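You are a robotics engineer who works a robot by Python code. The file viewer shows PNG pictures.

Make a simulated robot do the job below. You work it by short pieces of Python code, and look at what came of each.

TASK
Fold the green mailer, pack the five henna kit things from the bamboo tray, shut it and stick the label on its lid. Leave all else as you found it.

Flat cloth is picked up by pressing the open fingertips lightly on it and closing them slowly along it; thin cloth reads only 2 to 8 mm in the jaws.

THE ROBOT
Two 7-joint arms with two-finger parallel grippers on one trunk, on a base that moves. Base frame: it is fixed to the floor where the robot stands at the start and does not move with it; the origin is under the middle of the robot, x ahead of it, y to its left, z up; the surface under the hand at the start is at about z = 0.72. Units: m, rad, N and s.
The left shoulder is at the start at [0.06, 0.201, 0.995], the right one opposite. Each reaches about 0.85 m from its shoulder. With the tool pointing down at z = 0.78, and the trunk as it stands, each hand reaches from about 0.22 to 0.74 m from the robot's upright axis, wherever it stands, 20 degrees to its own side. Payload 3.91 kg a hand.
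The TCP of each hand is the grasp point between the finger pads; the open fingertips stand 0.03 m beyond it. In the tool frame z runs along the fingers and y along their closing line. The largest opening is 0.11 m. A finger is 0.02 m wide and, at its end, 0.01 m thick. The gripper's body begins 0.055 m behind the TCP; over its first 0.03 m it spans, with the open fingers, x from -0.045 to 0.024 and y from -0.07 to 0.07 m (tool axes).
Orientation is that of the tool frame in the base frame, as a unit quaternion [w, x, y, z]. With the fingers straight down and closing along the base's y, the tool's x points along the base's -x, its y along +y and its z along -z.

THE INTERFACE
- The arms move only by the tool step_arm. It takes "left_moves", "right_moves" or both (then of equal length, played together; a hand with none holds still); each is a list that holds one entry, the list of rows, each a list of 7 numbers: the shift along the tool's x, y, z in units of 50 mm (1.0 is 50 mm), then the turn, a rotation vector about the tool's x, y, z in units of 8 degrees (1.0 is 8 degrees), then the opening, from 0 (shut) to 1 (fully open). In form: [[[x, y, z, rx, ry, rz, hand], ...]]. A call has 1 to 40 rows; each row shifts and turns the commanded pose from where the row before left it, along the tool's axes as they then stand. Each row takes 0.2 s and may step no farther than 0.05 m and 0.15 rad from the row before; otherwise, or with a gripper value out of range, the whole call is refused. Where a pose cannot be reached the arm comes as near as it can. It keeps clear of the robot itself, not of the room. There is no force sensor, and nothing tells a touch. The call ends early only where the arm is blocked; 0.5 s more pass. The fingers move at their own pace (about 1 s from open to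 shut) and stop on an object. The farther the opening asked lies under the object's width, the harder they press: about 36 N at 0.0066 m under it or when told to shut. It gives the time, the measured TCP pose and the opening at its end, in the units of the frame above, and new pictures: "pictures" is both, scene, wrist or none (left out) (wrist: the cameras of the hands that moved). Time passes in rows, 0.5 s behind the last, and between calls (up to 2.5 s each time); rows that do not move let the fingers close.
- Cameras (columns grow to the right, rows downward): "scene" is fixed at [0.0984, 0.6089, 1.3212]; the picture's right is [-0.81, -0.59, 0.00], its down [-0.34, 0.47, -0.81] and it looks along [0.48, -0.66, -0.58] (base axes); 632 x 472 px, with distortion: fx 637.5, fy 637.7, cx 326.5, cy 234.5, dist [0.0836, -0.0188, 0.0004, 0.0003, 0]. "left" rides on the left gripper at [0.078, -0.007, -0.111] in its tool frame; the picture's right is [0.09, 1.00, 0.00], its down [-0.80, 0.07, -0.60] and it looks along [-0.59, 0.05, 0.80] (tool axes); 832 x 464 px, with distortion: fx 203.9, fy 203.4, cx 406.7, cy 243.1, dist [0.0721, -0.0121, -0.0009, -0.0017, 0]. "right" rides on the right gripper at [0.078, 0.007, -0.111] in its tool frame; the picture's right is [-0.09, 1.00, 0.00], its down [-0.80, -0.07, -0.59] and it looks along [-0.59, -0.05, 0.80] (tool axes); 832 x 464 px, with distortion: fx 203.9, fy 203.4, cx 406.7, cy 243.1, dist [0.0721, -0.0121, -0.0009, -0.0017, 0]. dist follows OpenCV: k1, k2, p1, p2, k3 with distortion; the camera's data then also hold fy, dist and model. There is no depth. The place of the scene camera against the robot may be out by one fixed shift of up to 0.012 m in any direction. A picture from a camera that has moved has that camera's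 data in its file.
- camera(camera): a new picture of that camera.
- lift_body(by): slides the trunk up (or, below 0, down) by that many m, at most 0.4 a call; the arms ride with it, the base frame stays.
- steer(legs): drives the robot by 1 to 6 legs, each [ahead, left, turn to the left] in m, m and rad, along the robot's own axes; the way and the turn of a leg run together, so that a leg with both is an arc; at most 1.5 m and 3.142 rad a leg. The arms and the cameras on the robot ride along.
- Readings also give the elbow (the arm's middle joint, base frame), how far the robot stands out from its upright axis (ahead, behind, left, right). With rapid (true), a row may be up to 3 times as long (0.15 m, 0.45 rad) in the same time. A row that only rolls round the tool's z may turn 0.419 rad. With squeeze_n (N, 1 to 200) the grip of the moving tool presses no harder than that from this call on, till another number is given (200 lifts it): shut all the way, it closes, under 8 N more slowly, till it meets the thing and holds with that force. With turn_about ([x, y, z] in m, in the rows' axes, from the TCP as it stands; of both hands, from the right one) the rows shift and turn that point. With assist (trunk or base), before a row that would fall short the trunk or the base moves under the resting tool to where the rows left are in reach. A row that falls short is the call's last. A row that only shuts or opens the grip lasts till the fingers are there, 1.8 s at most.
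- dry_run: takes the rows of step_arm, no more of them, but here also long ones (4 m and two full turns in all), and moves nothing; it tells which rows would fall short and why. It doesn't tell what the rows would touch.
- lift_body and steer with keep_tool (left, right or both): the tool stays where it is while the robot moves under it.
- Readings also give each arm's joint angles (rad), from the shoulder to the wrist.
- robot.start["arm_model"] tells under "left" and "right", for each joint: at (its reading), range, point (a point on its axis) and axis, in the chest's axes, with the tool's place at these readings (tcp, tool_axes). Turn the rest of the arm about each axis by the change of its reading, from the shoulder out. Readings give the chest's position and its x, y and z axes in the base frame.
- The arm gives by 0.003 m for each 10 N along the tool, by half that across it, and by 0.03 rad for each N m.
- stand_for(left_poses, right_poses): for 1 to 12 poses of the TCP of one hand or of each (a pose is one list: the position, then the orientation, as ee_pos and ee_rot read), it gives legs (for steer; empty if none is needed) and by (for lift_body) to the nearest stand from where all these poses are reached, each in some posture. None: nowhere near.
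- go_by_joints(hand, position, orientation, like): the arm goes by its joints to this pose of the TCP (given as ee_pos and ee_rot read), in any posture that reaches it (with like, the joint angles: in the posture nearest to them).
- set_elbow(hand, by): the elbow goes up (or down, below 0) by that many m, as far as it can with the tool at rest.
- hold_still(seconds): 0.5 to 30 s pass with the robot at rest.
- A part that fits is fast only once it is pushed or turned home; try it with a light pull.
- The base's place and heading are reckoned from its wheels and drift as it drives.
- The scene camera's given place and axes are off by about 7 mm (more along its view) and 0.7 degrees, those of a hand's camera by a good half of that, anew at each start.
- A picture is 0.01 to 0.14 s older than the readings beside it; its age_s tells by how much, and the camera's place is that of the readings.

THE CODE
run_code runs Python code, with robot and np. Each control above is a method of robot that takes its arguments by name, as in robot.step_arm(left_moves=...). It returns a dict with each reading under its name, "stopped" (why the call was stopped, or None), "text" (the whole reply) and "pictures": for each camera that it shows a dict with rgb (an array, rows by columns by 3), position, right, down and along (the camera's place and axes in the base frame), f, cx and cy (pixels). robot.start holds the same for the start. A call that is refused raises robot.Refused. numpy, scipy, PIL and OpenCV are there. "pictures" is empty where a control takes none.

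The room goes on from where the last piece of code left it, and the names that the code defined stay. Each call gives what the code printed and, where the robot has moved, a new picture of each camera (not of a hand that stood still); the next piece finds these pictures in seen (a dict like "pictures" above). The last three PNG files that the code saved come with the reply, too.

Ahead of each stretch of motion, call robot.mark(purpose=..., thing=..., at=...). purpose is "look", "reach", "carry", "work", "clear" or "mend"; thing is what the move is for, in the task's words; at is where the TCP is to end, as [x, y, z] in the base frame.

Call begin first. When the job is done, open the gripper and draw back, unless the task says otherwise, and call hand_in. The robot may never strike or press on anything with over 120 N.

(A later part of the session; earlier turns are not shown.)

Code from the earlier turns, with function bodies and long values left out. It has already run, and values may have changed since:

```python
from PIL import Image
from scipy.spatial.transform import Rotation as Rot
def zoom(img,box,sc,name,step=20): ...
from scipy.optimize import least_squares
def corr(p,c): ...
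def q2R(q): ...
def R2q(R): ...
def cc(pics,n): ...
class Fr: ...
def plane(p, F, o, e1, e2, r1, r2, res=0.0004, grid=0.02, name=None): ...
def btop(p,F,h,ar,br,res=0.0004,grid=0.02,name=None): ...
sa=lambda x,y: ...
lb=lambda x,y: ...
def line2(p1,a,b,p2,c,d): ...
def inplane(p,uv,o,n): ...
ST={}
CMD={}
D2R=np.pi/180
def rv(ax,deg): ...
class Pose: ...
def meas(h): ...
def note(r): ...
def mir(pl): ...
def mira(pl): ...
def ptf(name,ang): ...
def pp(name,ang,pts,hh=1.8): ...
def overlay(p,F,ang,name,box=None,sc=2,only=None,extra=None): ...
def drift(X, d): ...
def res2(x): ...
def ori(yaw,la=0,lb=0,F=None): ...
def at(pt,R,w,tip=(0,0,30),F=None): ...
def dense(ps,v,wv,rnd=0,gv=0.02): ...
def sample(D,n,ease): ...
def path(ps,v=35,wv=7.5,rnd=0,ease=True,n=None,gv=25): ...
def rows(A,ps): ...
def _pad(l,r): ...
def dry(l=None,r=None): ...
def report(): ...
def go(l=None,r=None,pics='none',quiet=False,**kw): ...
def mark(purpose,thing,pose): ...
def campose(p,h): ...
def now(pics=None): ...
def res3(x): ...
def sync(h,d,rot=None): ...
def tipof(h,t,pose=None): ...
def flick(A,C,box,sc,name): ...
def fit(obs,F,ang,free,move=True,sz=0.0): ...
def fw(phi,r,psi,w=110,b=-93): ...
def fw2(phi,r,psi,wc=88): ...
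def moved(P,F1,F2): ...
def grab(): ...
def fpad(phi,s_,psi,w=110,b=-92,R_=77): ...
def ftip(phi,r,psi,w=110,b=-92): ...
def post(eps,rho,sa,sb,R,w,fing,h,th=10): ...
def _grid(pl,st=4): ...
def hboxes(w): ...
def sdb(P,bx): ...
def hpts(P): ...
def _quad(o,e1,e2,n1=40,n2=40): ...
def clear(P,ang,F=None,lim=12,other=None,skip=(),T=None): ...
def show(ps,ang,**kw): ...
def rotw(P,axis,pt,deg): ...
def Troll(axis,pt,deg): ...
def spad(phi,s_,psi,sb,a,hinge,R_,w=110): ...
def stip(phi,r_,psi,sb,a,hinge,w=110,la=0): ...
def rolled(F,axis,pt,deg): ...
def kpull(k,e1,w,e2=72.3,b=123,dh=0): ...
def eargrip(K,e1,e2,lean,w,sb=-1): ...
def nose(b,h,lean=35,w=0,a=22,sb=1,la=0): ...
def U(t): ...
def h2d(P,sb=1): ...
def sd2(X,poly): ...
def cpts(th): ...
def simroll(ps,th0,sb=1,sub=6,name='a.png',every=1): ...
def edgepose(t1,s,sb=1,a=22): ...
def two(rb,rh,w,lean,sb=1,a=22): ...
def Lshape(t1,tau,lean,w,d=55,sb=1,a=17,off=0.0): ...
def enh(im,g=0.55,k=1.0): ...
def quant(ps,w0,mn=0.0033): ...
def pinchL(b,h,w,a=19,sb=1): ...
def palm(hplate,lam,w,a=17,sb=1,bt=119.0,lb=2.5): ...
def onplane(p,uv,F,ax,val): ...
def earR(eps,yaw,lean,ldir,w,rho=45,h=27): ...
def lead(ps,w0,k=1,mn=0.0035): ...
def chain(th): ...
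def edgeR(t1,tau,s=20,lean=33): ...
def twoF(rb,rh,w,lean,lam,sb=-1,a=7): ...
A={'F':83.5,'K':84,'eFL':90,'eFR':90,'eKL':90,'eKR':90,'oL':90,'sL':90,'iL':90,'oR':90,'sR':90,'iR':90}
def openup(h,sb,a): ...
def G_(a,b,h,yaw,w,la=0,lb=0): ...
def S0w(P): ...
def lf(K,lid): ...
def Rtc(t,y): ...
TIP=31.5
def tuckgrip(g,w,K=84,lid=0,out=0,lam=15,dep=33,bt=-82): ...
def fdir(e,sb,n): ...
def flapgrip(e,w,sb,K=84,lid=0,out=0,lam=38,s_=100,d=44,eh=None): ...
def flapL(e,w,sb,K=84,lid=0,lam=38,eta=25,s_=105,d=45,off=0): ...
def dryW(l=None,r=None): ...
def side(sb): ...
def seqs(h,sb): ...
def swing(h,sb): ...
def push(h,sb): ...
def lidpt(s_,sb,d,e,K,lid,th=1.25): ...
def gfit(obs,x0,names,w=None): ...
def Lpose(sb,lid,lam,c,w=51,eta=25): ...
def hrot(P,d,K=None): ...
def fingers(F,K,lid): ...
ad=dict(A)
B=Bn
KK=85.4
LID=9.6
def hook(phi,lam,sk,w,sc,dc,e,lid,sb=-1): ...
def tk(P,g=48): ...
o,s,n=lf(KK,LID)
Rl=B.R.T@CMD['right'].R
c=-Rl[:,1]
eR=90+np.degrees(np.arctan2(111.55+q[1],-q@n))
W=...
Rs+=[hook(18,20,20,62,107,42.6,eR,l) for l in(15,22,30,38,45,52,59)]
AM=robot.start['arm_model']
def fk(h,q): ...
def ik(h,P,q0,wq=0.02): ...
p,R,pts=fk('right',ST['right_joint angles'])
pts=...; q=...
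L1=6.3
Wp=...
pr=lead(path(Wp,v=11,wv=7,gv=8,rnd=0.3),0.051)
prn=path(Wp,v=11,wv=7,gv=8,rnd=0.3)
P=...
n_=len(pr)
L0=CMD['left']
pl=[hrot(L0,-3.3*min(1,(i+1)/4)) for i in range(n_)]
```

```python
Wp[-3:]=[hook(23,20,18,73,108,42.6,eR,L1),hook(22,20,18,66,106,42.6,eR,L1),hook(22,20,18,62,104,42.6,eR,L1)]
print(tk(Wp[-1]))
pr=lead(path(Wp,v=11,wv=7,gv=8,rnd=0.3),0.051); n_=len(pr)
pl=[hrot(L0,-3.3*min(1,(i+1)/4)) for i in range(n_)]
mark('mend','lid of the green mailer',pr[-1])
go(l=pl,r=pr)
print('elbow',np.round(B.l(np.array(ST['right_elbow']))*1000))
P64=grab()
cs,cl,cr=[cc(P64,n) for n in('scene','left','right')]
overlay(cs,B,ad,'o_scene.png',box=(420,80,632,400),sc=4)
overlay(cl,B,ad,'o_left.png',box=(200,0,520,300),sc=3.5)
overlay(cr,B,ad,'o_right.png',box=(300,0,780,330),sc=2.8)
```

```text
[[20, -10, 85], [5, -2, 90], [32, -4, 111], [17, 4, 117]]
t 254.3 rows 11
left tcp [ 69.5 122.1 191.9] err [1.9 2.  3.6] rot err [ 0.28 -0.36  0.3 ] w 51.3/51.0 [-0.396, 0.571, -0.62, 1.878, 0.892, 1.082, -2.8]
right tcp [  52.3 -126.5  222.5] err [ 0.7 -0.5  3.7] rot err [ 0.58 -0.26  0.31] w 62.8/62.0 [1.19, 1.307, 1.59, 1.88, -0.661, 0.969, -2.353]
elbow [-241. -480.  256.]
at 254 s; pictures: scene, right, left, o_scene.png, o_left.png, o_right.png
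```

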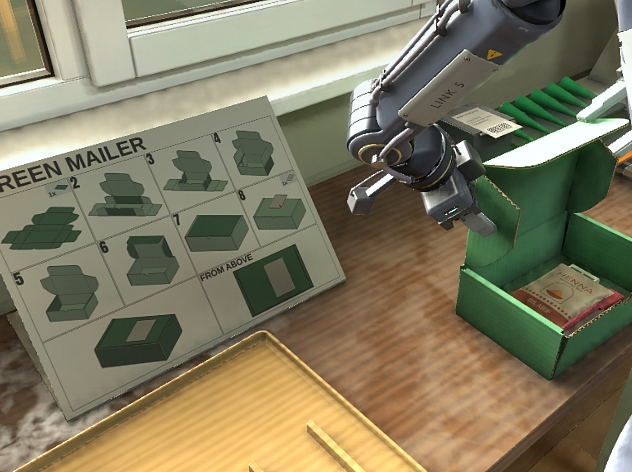

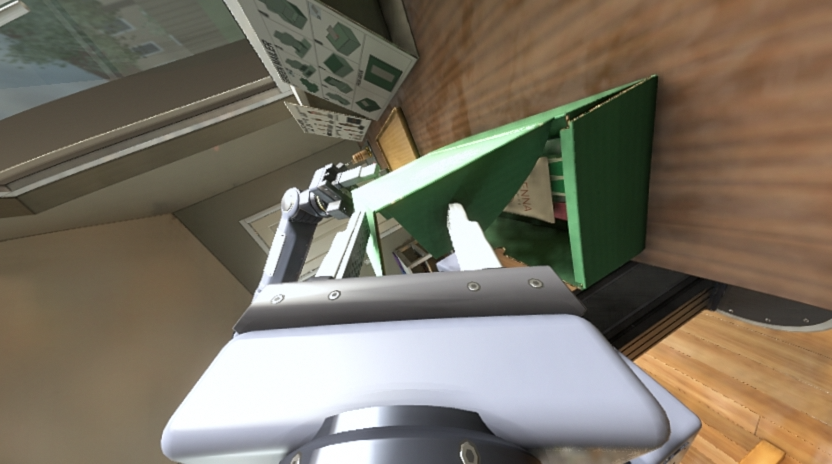

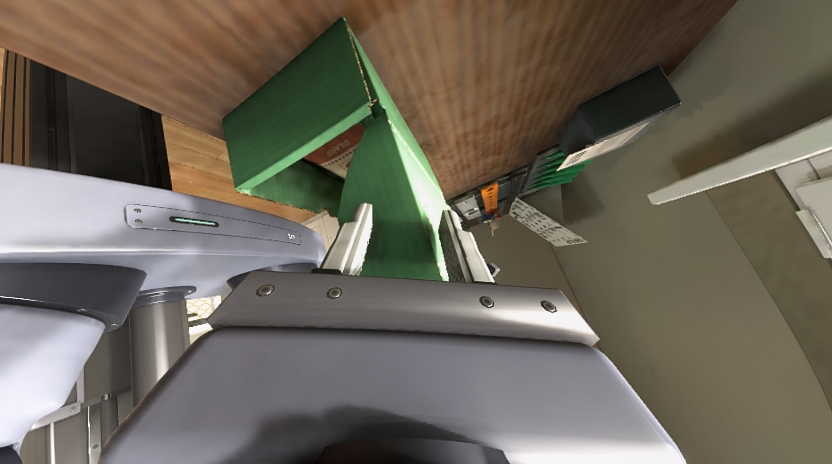

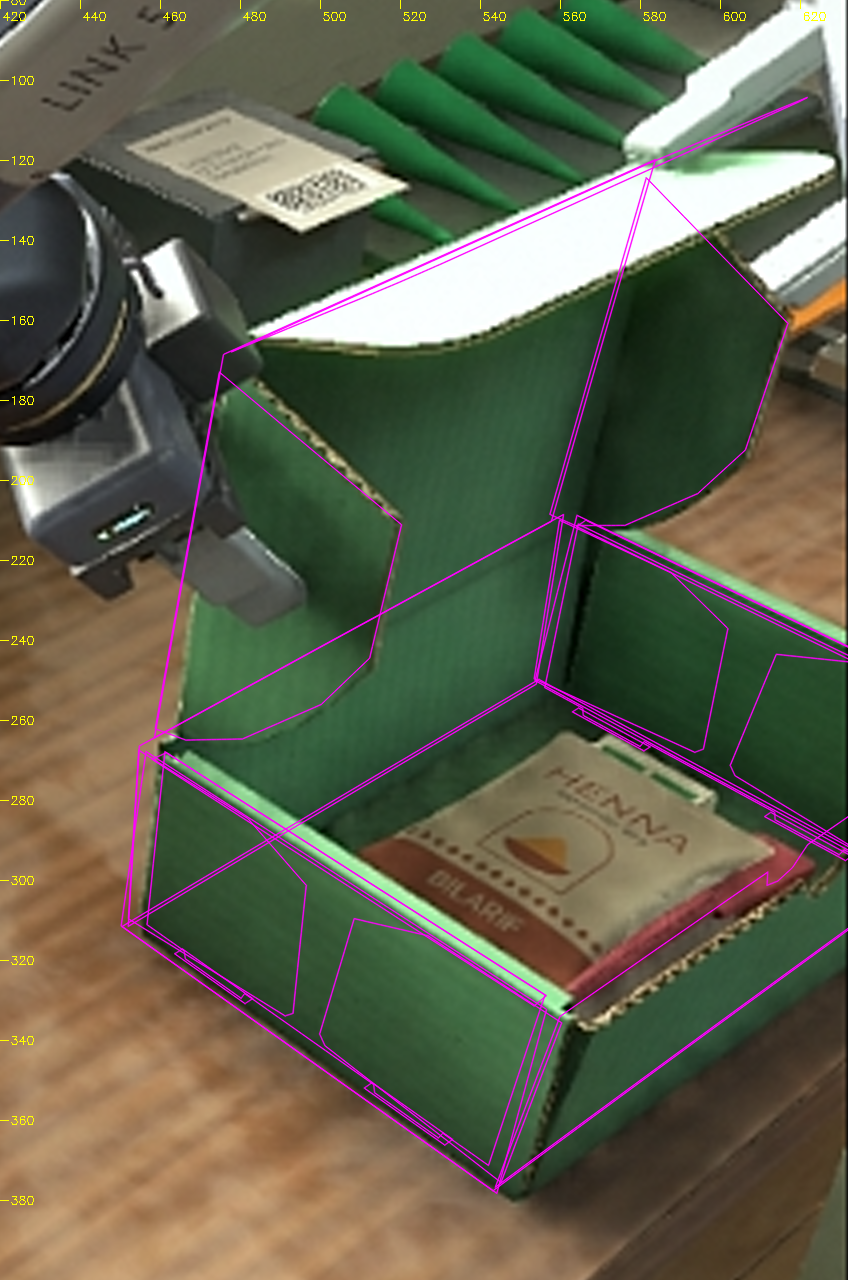

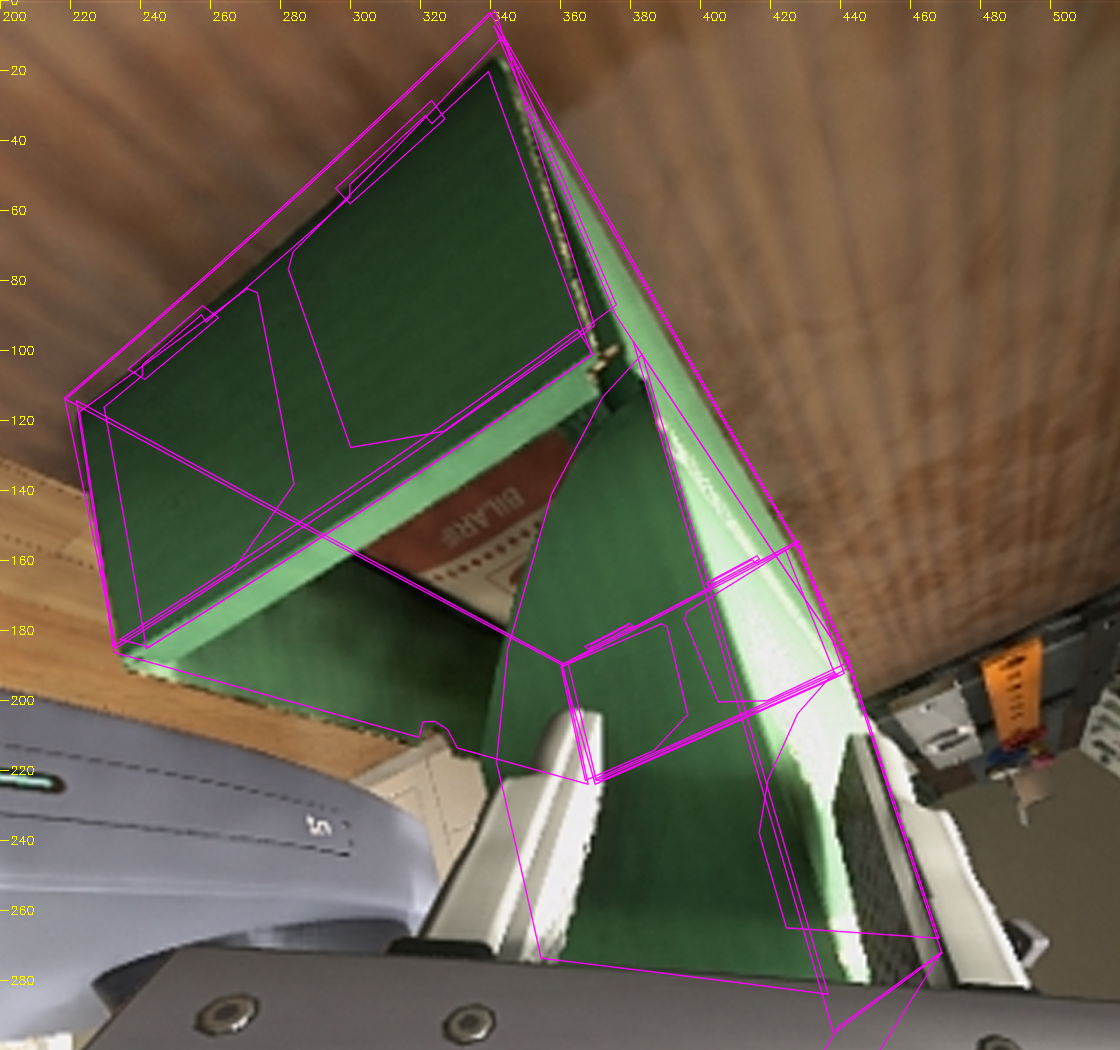

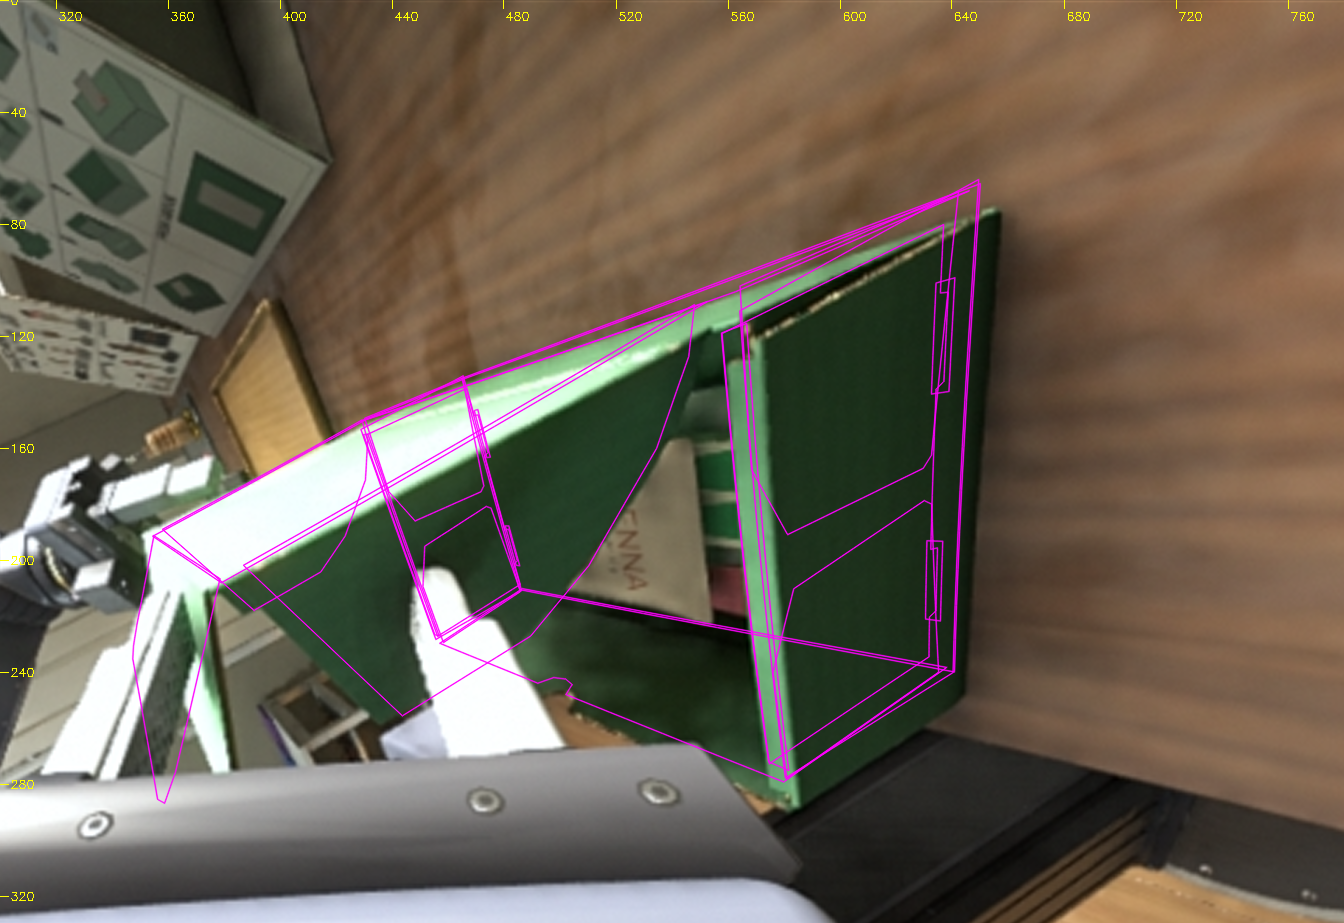

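```python
Image.fromarray(zoom(enh(P64['scene']['rgb']),(440,100,632,390),4.5,None,10)).save('z0.png')
Image.fromarray(zoom(enh(P64['left']['rgb']),(210,0,480,290),4.5,None,10)).save('z1.png')
Image.fromarray(zoom(enh(P64['right']['rgb']),(340,60,670,300),4.2,None,10)).save('z2.png')
```

```text
at 254 s; pictures: z0.png, z1.png, z2.png
```

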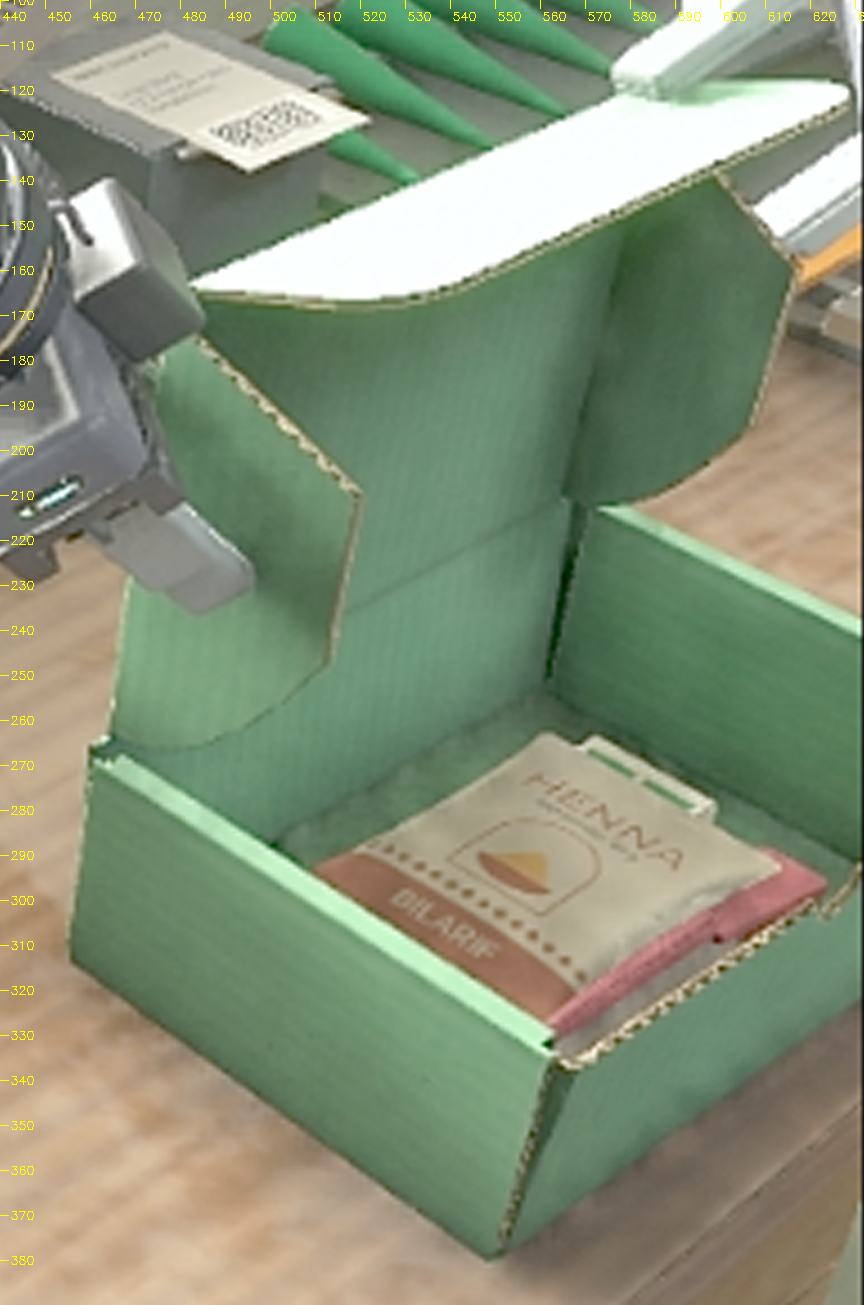

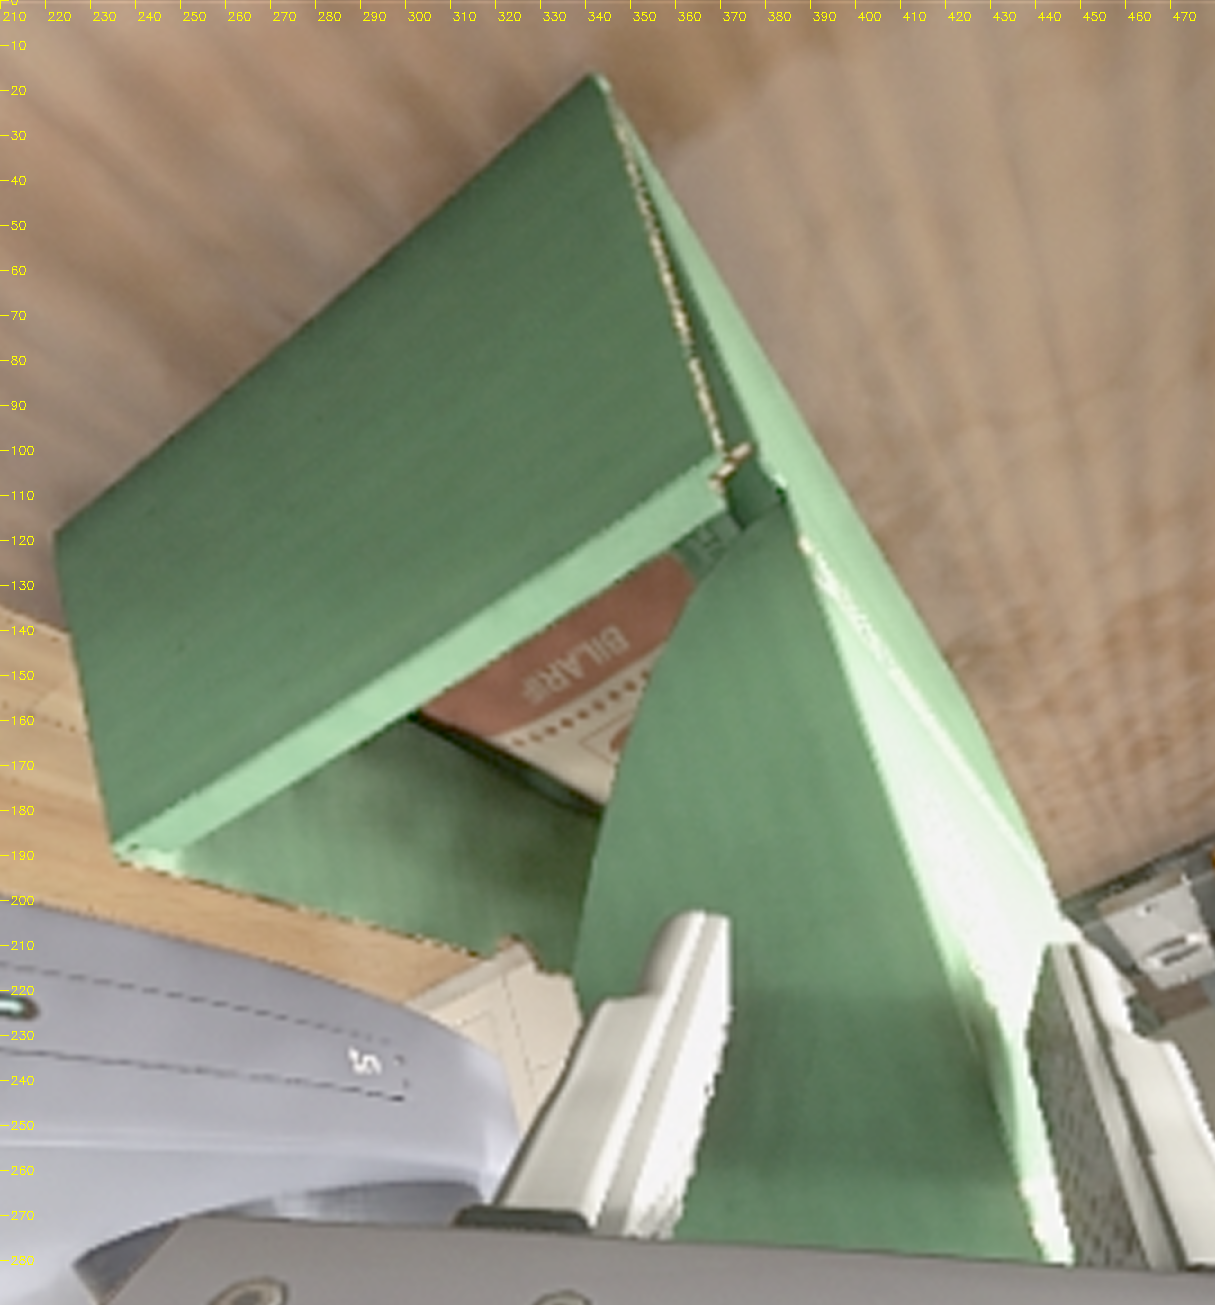

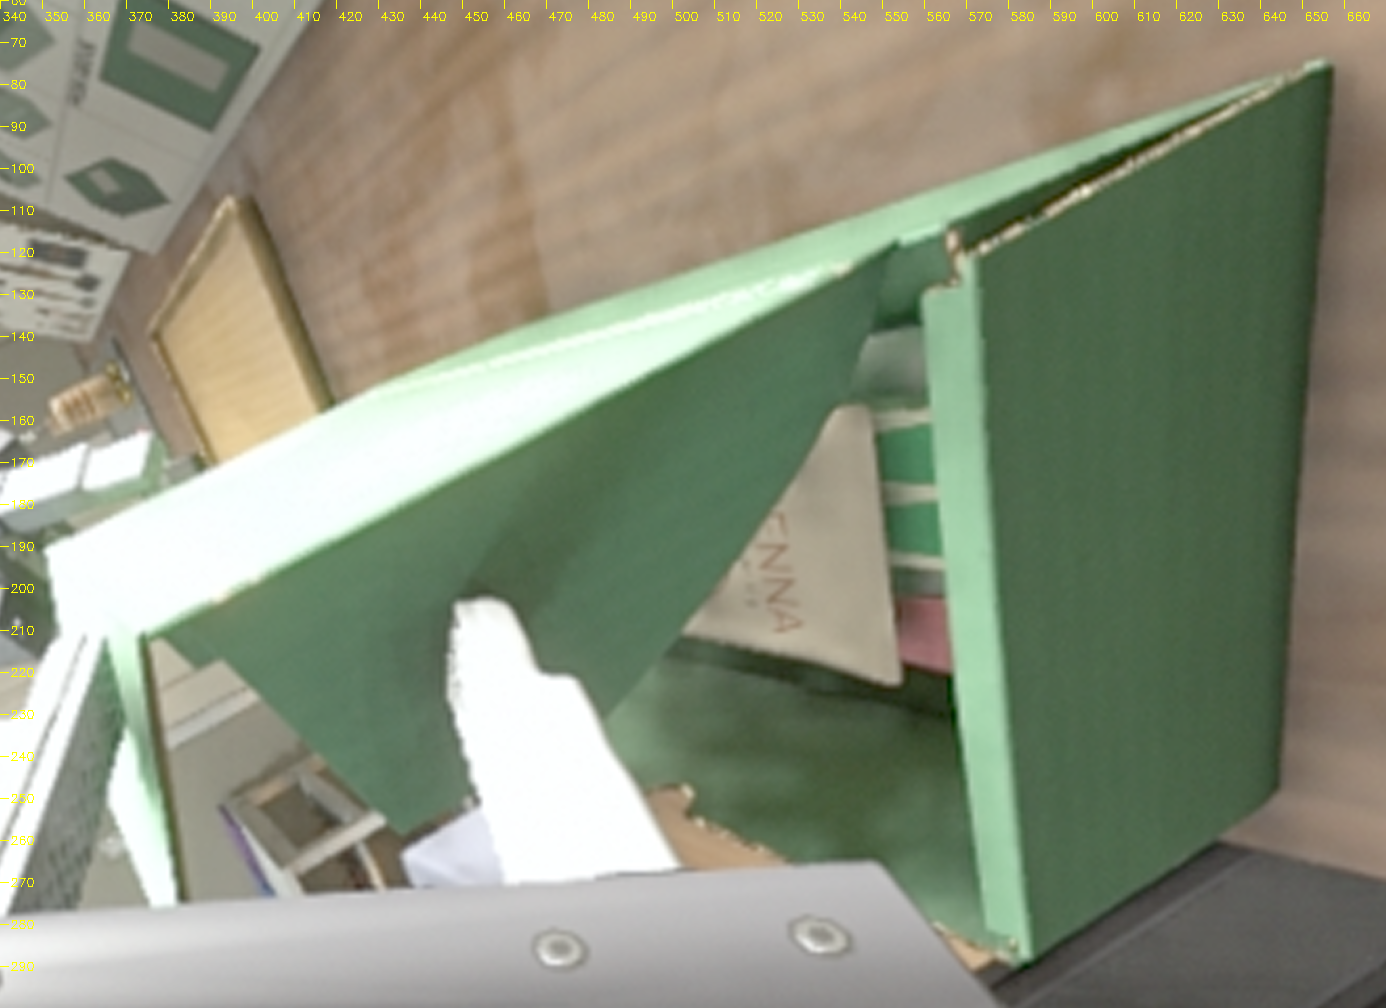

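```python
def tuckpt(dep,b_,g,K,lid,th=0):
    o,s,n=lf(K,lid); f=s*np.cos(g*D2R)-n*np.sin(g*D2R); m=s*np.sin(g*D2R)+n*np.cos(g*D2R)
    return o+151*s+dep*f+np.array([0,b_,0])+th*m
CB=(79.5,121,1.8)
obs=[(cs,(-79,122,0),(549.5,380)),(cs,(79,122,0),(455.5,313.5)),(cs,(-78.5,121.5,80),(561.5,334.5)),(cs,(78.5,121.5,80),(461.5,269.5)),
 (cs,lambda v:lidpt(120,1,68,v['eL'],v['K'],v['lid'],0),(520,209.5)),(cs,lambda v:lidpt(70,1,68,v['eL'],v['K'],v['lid'],0),(513,247)),
 (cs,lambda v:lidpt(120,-1,68,v['eR'],v['K'],v['lid'],0),(617.5,159)),(cs,lambda v:lidpt(70,-1,68,v['eR'],v['K'],v['lid'],0),(607,194)),
 (cl,(78.5,121.5,80),(370,99.5)),(cl,(-78.5,121.5,80),(234.5,187.5)),(cl,(79.5,121,1.8),(342,16)),(cl,(-79.5,121,1.8),(222,118.5)),(cl,lambda v:lidpt(5,1,0,90,v['K'],v['lid']),(385,110)),
 (cr,(78.5,-121.5,80),(572.5,121)),(cr,(-78.5,-121.5,80),(586,289)),(cr,(79.5,-121,1.8),(657,75)),(cr,(-79.5,-121,1.8),(644.5,247.5)),(cr,lambda v:lidpt(5,-1,0,90,v['K'],v['lid']),(553.5,117)),
 (cr,lambda v:lidpt(120,-1,68,v['eR'],v['K'],v['lid']),(435.5,258)),(cr,lambda v:lidpt(151,-1,0,90,v['K'],v['lid']),(373,211)),(cr,lambda v:lidpt(152,1,0,90,v['K'],v['lid']),(350.5,191)),
 (cs,lambda v:tuckpt(71,-90,v['g'],v['K'],v['lid']),(627,123.5))]
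Bn,v=gfit(obs,[-5,-5,0,85,5,90,100,60],['a','b','th','K','lid','eL','eR','g'])
fingers(Bn,v['K'],v['lid'])
```

```text
{'a': -6.8, 'b': -4.0, 'th': -0.8, 'K': 85.1, 'lid': 4.2, 'eL': 93.6, 'eR': 105.2, 'g': 71.1} res [[-1.7, 1.4], [-1.9, -0.6], [-0.9, -0.4], [-0.8, -1.0], [-0.3, 0.6], [0.0, -2.6], [-0.8, 1.1], [0.3, -1.5], [-3.6, 1.0], [-4.2, 0.5], [-1.5, -3.2], [-5.8, 0.1], [-4.0, -1.2], [2.9, 0.1], [0.6, -2.3], [4.1, -3.3], [1.2, 1.7], [3.7, 0.5], [5.4, -0.8], [8.8, -1.0], [2.9, -0.8], [0.6, -0.0]]
left front [[88.3, 110.2, -39.3], [77.1, 120.5, -29.6], [85.1, 113.9, -46.9], [106.5, 128.7, -38.0]]
left back [[106.5, 89.1, 3.8], [95.4, 99.4, 13.5], [109.7, 85.4, 11.3], [124.7, 107.6, 5.1]]
right front [[105.8, 101.4, -38.0], [101.8, 106.3, -21.1], [97.8, 104.5, -40.8], [116.2, 124.9, -42.3]]
right back [[161.7, 80.1, -18.8], [157.7, 85.0, -1.9], [169.7, 77.1, -16.1], [172.1, 103.6, -23.1]]
at 254 s; pictures: none, as the robot has not moved
```

```python
B=Bn; KK=85.1; A['K']=KK; LID=4.2
L0=CMD['left']; R0=CMD['right']
ds=[1.5,4.5,8.5,13,17,20]
pl=[hrot(L0.sh((0,-min(1.5,0.75*(i+1)),0)),d) for i,d in enumerate(ds)]; pr=[hrot(R0,d) for d in ds]
dry(pl,pr)
mark('work','lid of the green mailer',pr[-1])
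go(l=pl,r=pr)
LID+=20
print('elbow',np.round(B.l(np.array(ST['right_elbow']))*1000))
P65=grab()
cs,cl,cr=[cc(P65,n) for n in('scene','left','right')]
ad.update(K=KK,lid=LID,dL=95,dR=105,tuck=71)
overlay(cs,B,ad,'o_scene.png',box=(420,80,632,400),sc=4)
overlay(cl,B,ad,'o_left.png',box=(200,0,520,300),sc=3.5)
overlay(cr,B,ad,'o_right.png',box=(300,60,780,390),sc=2.8)
```

```text
dry(6 rows): every row is in reach
t 256.0 rows 6
left tcp [ 36.2 126.3 177.1] err [ 0.6  2.6 -0.4] rot err [ 0.61 -0.14  0.47] w 51.4/51.0 [0.422, 0.387, 0.382, 2.197, 0.728, 0.468, -2.995]
right tcp [  15.2 -121.3  205.2] err [ 1.7 -0.2  3.2] rot err [ 0.33 -0.11 -0.13] w 62.8/62.0 [1.405, 1.431, 1.63, 2.126, -0.822, 0.819, -2.587]
elbow [-293. -485.  210.]
at 256 s; pictures: scene, right, left, o_scene.png, o_left.png, o_right.png
```

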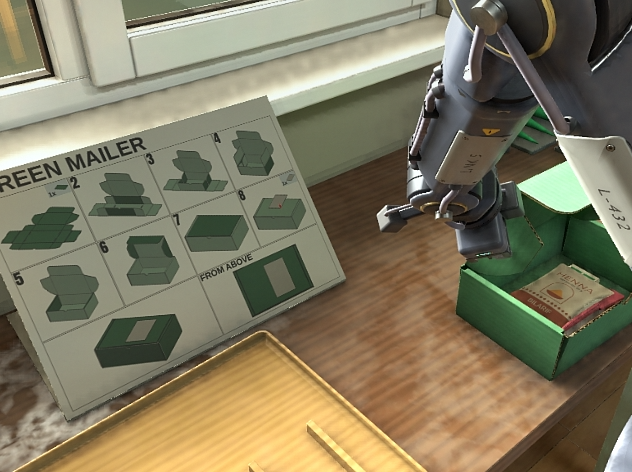

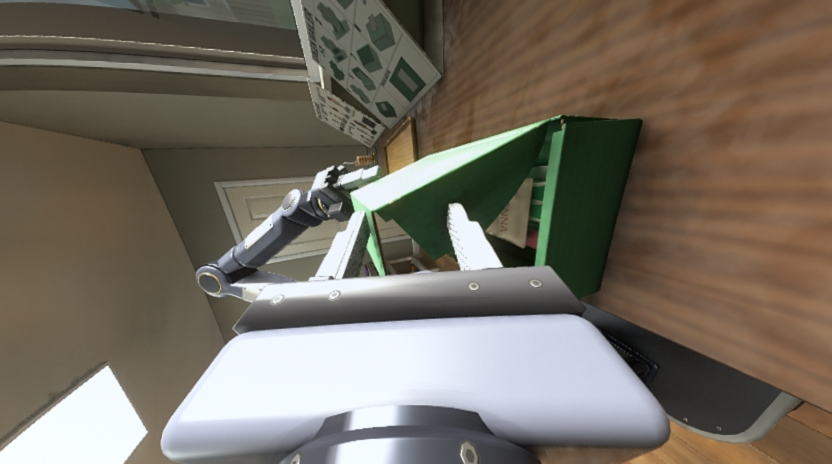

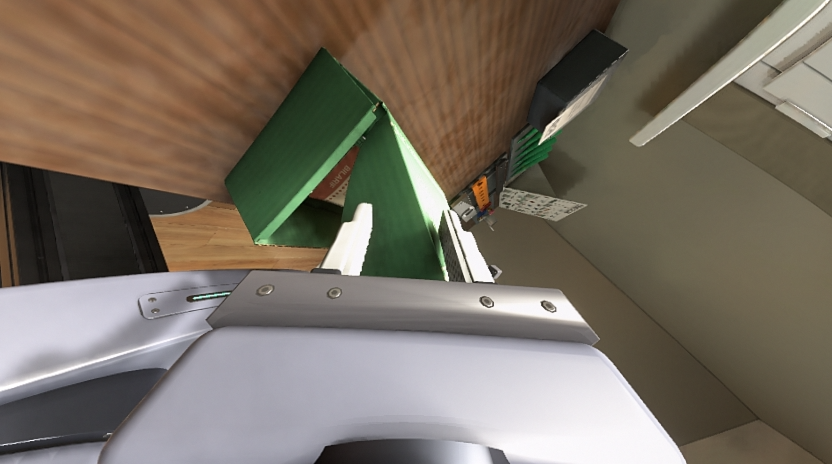

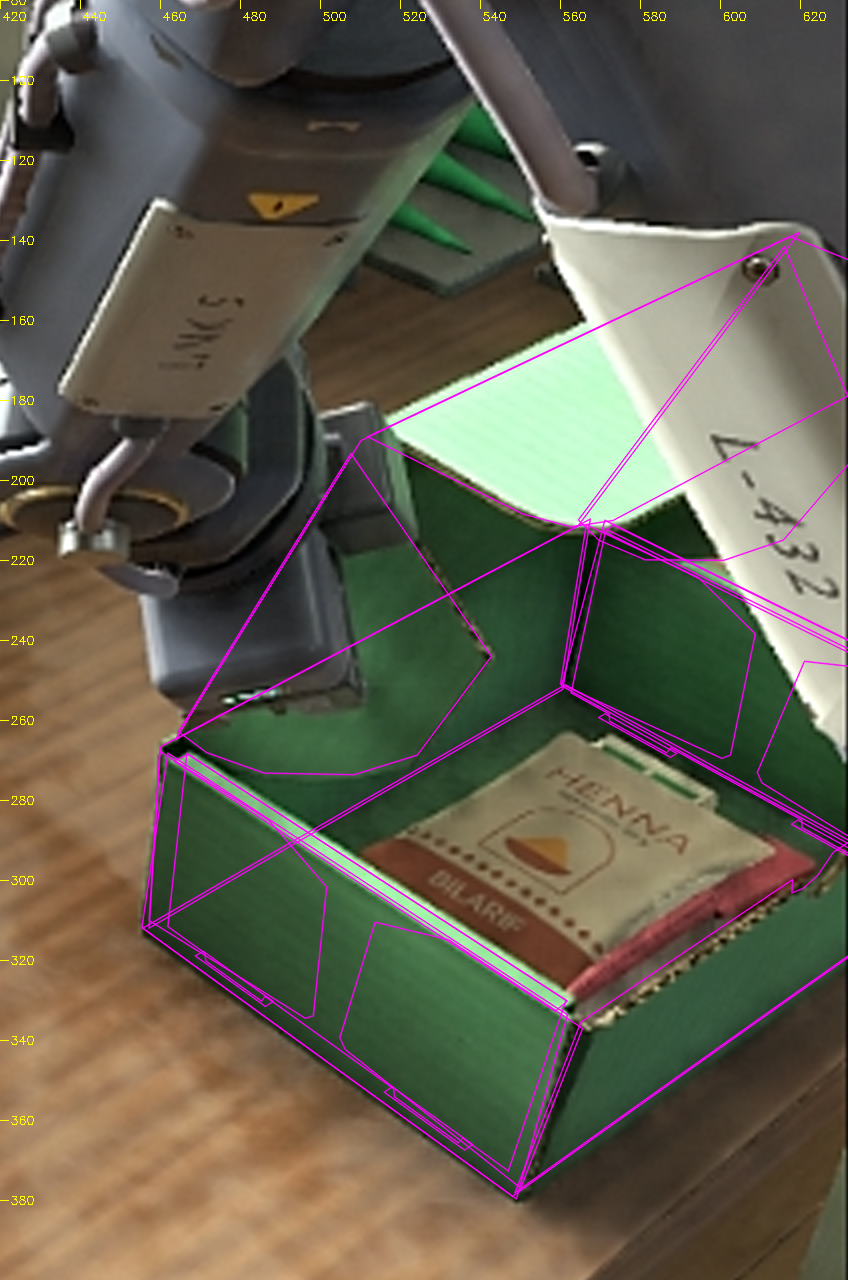

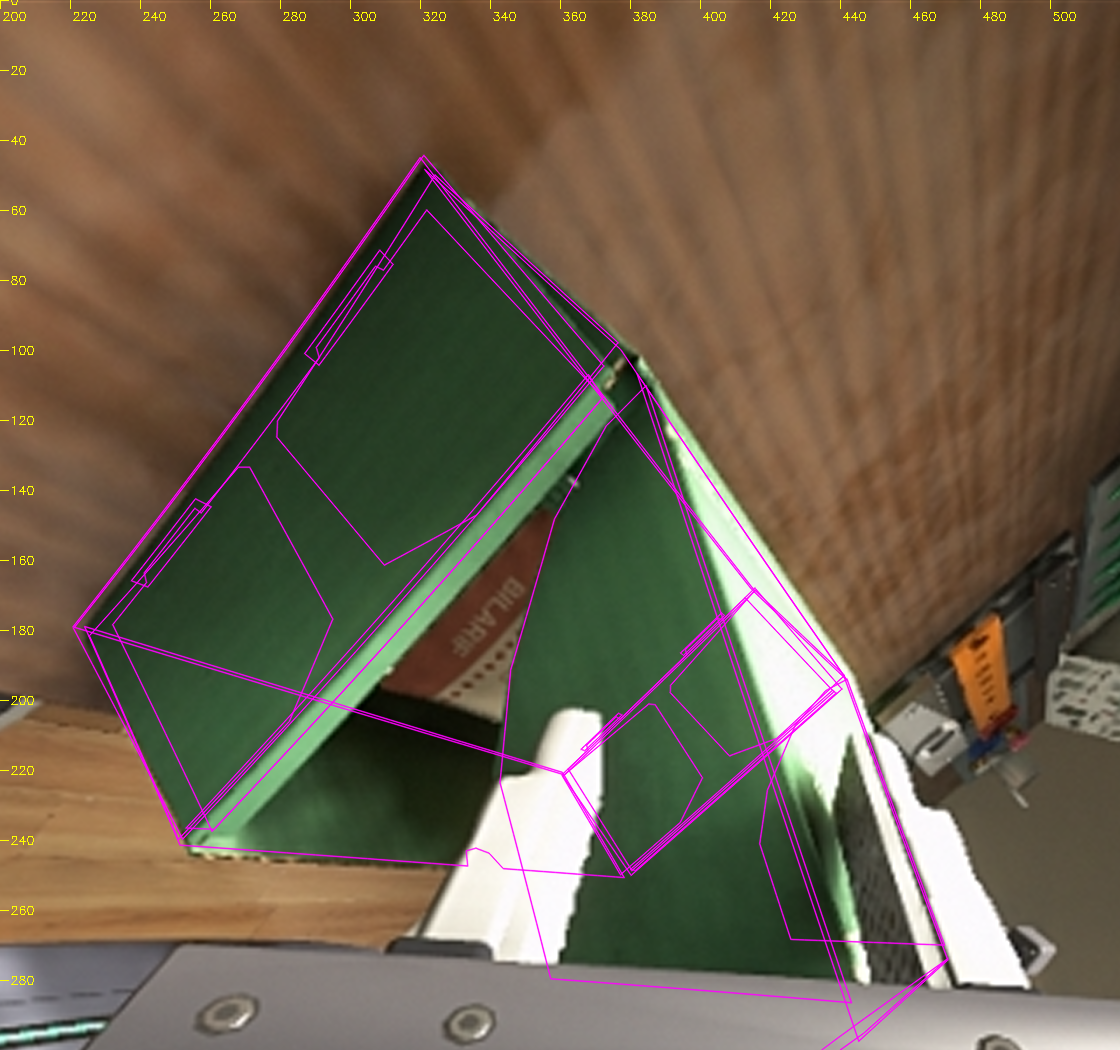

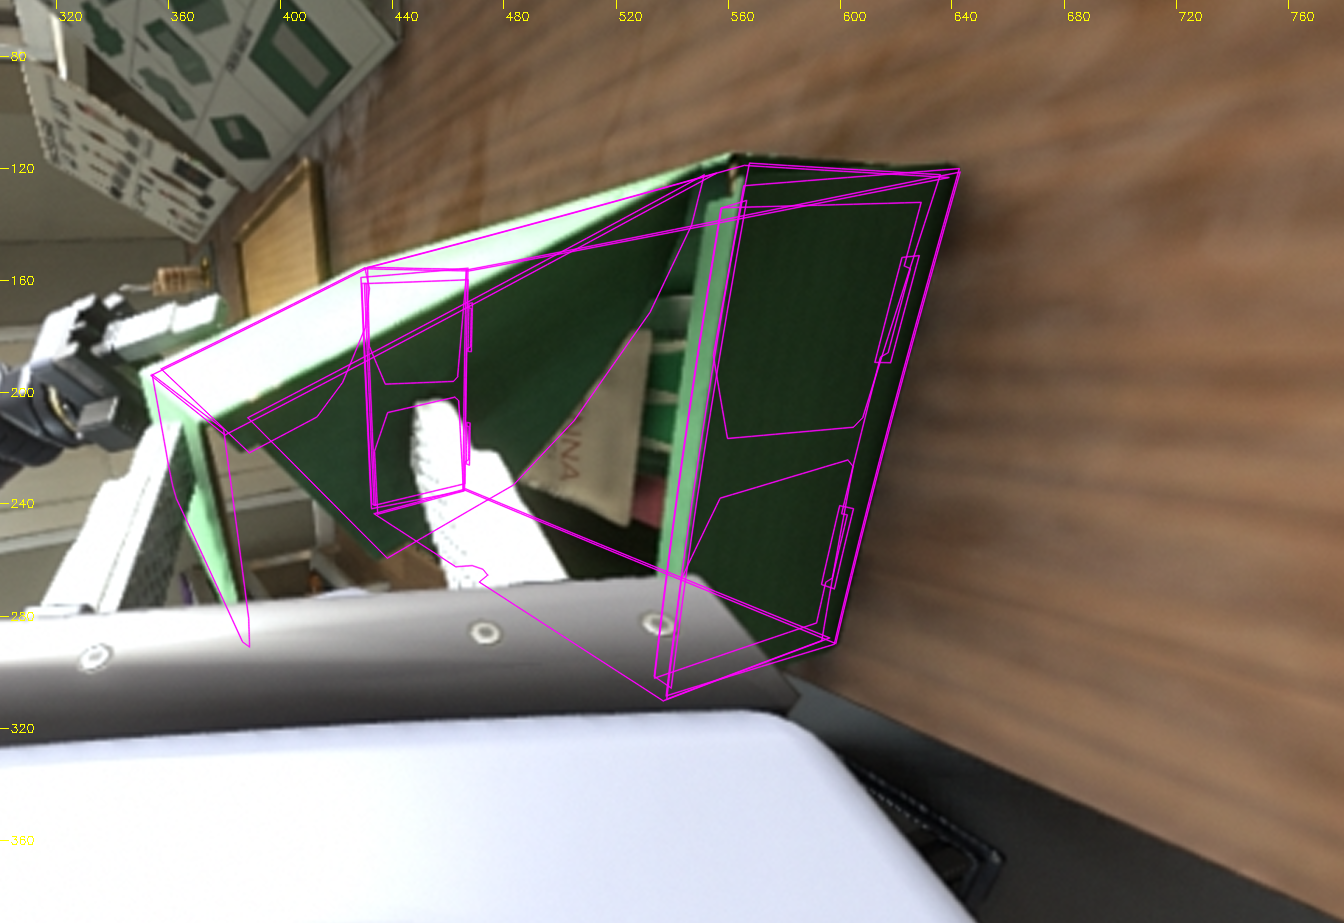

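```python
def hk(sb,lid,phi,lam,sk,w,c,which):
    "pose from a fingertip corner (x=-9, pad side) at lid coords c; which=+1 back finger, -1 front finger"
    o,s,n=lf(KK,lid); u=np.array([0,sb,0.]); cp=s*np.cos(phi*D2R)+n*np.sin(phi*D2R); p=s*np.sin(phi*D2R)-n*np.cos(phi*D2R)
    t=(u*np.cos(lam*D2R)+cp*np.sin(lam*D2R))*np.cos(sk*D2R)+p*np.sin(sk*D2R); cdir=cp*np.cos(lam*D2R)-u*np.sin(lam*D2R)
    return at(o+c[0]*s+c[1]*u+c[2]*n,Rtc(t,sb*cdir),w,tip=(-9,which*sb*w/2,TIP))
def hkp(P,sb,lid):
    o,s,n=lf(KK,lid); Rl=B.R.T@P.R; c=sb*Rl[:,1]; t=-Rl[:,2]; phi=np.arctan2(c@n,c@s); p=s*np.sin(phi)-n*np.cos(phi)
    cn=lambda wh:(lambda q:np.array([q@s,sb*q[1],q@n]))(B.l(P.pt(np.array([-9,wh*sb*P.w*500,TIP])/1000))*1000-o)
    return np.degrees(phi),np.degrees(np.arcsin(-sb*c[1])),np.degrees(np.arcsin(t@p)),cn(-1),cn(1)
hl=hkp(CMD['left'],1,LID); hr=hkp(CMD['right'],-1,LID); print(hl); print(hr)
print(hkp(meas('left'),1,LID)); print(hkp(meas('right'),-1,LID))
mt=np.array([np.sin(65*D2R),0,np.cos(65*D2R)])
def Lw(lid):
    k=(lid-LID)/36; bo=np.clip((lid-46)/11,0,1)
    return hk(1,lid,hl[0]+(lid-LID)*0.9,hl[1],hl[2],51,hl[3]+np.array([10*k,9*bo,-2*k]),-1)
def Rw(lid):
    k=(lid-LID)/36; bo=np.clip((lid-46)/11,0,1)
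    return hk(-1,lid,hr[0]+10*np.clip((lid-40)/20,0,1),hr[1]+14*bo,hr[2],62,hr[4]+4*k*mt,1)
for lid in (LID,30,38,46,52,57,60):
    l_,r_=Lw(lid),Rw(lid); ad.update(lid=lid,dL=90,dR=90,tuck=60)
    print(lid,np.round(hkp(l_,1,lid)[3:]).tolist(),np.round(hkp(r_,-1,lid)[3:]).tolist(),clear(l_,ad,lim=16,skip=('dL',)),'|',clear(r_,ad,lim=16,skip=('dR','tuck')))
ls=[27,31,36,41,46,50,54,57,60]
dryW([Lw(l) for l in ls],[Rw(l) for l in ls])
q=np.array(ST['right_joint angles'])
for l in (36,46,54,60):
    q,e=ik('right',Rw(l),q); pts=fk('right',q)[2]; print(l,np.round(q,2),round(e,3),np.round(B.l(pts[3])*1000),np.round(B.l(pts[5])*1000))
```

```text
(np.float64(67.14761884355933), np.float64(24.45657990273765), np.float64(38.35139398724313), array([ 84.8576, 106.6437, -41.4212]), array([102.8868,  85.5295,   1.3589]))
(np.float64(19.314629011190274), np.float64(20.285594656666063), np.float64(17.171318271129998), array([102.2638, 101.1354, -38.8305]), array([157.1452,  79.64  , -19.5956]))
(np.float64(67.36259323736584), np.float64(24.51660832169129), np.float64(39.19580645622544), array([ 83.9241, 109.5552, -41.027 ]), array([101.9241,  88.2264,   2.1359]))
(np.float64(19.248676996885784), np.float64(19.95989279088842), np.float64(17.306905977427217), array([104.4472, 101.2136, -36.0902]), array([160.1751,  79.7761, -16.6306]))
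24.2 [[85.0, 107.0, -41.0], [103.0, 86.0, 1.0]] [[102.0, 101.0, -39.0], [157.0, 80.0, -20.0]] lid/tip+ 1.0 | lid/tip- 2.9
30 [[86.0, 107.0, -42.0], [101.0, 86.0, 2.0]] [[103.0, 101.0, -39.0], [158.0, 80.0, -19.0]] lid/tip+ 2.8 | lid/tip- 3.2
38 [[89.0, 107.0, -42.0], [97.0, 86.0, 3.0]] [[104.0, 101.0, -38.0], [159.0, 80.0, -19.0]] lid/tip+ 3.8 | lid/tip- 3.7
46 [[91.0, 107.0, -43.0], [94.0, 86.0, 4.0]] [[106.0, 101.0, -41.0], [159.0, 80.0, -19.0]] lid/tip+ 4.0 | lid/tip- 3.6
52 [[93.0, 112.0, -43.0], [91.0, 90.0, 3.0]] [[110.0, 109.0, -42.0], [160.0, 80.0, -18.0]] lid/tip+ 3.6 | lid/tip- 3.9
57 [[94.0, 116.0, -43.0], [89.0, 95.0, 3.0]] [[115.0, 115.0, -42.0], [160.0, 80.0, -18.0]] oL/tip- 14.1; sL/tip- 14.0; lid/tip+ 3.6 | lid/tip- 4.1
60 [[95.0, 116.0, -43.0], [87.0, 95.0, 2.0]] [[116.0, 115.0, -43.0], [161.0, 80.0, -18.0]] oL/tip- 10.0; sL/tip- 9.9; iL/tip- 13.7; lid/tip+ 2.8 | lid/tip- 4.0
every row is in reach
36 [ 1.53  1.55  1.61  2.23 -0.92  0.79 -2.78] 0.0 [-337. -472.  166.] [ -84. -305.  240.]
46 [ 1.63  1.66  1.57  2.28 -0.97  0.79 -2.94] 0.0 [-369. -456.  134.] [-108. -305.  213.]
54 [ 1.7   1.56  1.55  2.4  -1.14  0.71 -2.88] 0.0 [-392. -464.  164.] [-139. -292.  227.]
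60 [ 1.75  1.56  1.51  2.45 -1.25  0.67 -2.89] 0.0 [-410. -461.  167.] [-158. -286.  221.]
at 256 s; pictures: scene
```

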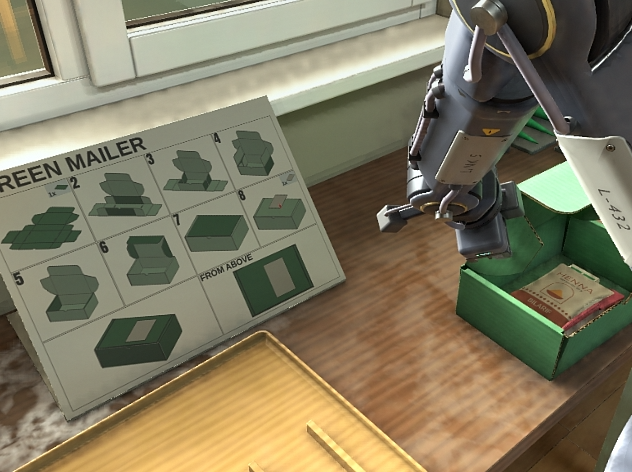

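```python
ls=[25.7,28.7,33,37.5,41.5,44.5,46]
pl=[Lw(l).sh((0,-min(1,0.5*(i+1)),0)) for i,l in enumerate(ls)]; pr=[Rw(l) for l in ls]
mark('work','lid of the green mailer',pr[-1])
go(l=pl,r=pr)
print('elbows',np.round(B.l(np.array(ST['left_elbow']))*1000),np.round(B.l(np.array(ST['right_elbow']))*1000))
P66=grab()
cs,cl,cr=[cc(P66,n) for n in('scene','left','right')]
ad.update(K=KK,lid=46,dL=95,dR=105,tuck=64)
overlay(cs,B,ad,'o_scene.png',box=(420,120,632,400),sc=4)
Image.fromarray(zoom(enh(P66['left']['rgb']),(200,20,480,290),4.3,None,20)).save('z1.png')
Image.fromarray(zoom(enh(P66['right']['rgb']),(330,90,650,300),4.2,None,20)).save('z2.png')
```

```text
t 257.9 rows 7
left tcp [ 10.6 122.9 153.6] err [1.  0.2 1.3] rot err [0.2  0.14 0.07] w 51.3/51.0 [0.74, 0.499, 0.716, 2.307, 0.593, 0.265, -2.983]
right tcp [ -28.6 -120.2  170.1] err [0.5 0.9 1.4] rot err [ 0.3  -0.23 -0.44] w 62.1/62.0 [1.63, 1.707, 1.599, 2.288, -1.025, 0.829, -2.889]
elbows [-159.  442.  517.] [-369. -450.  119.]
at 258 s; pictures: scene, right, left, o_scene.png, z1.png, z2.png
```

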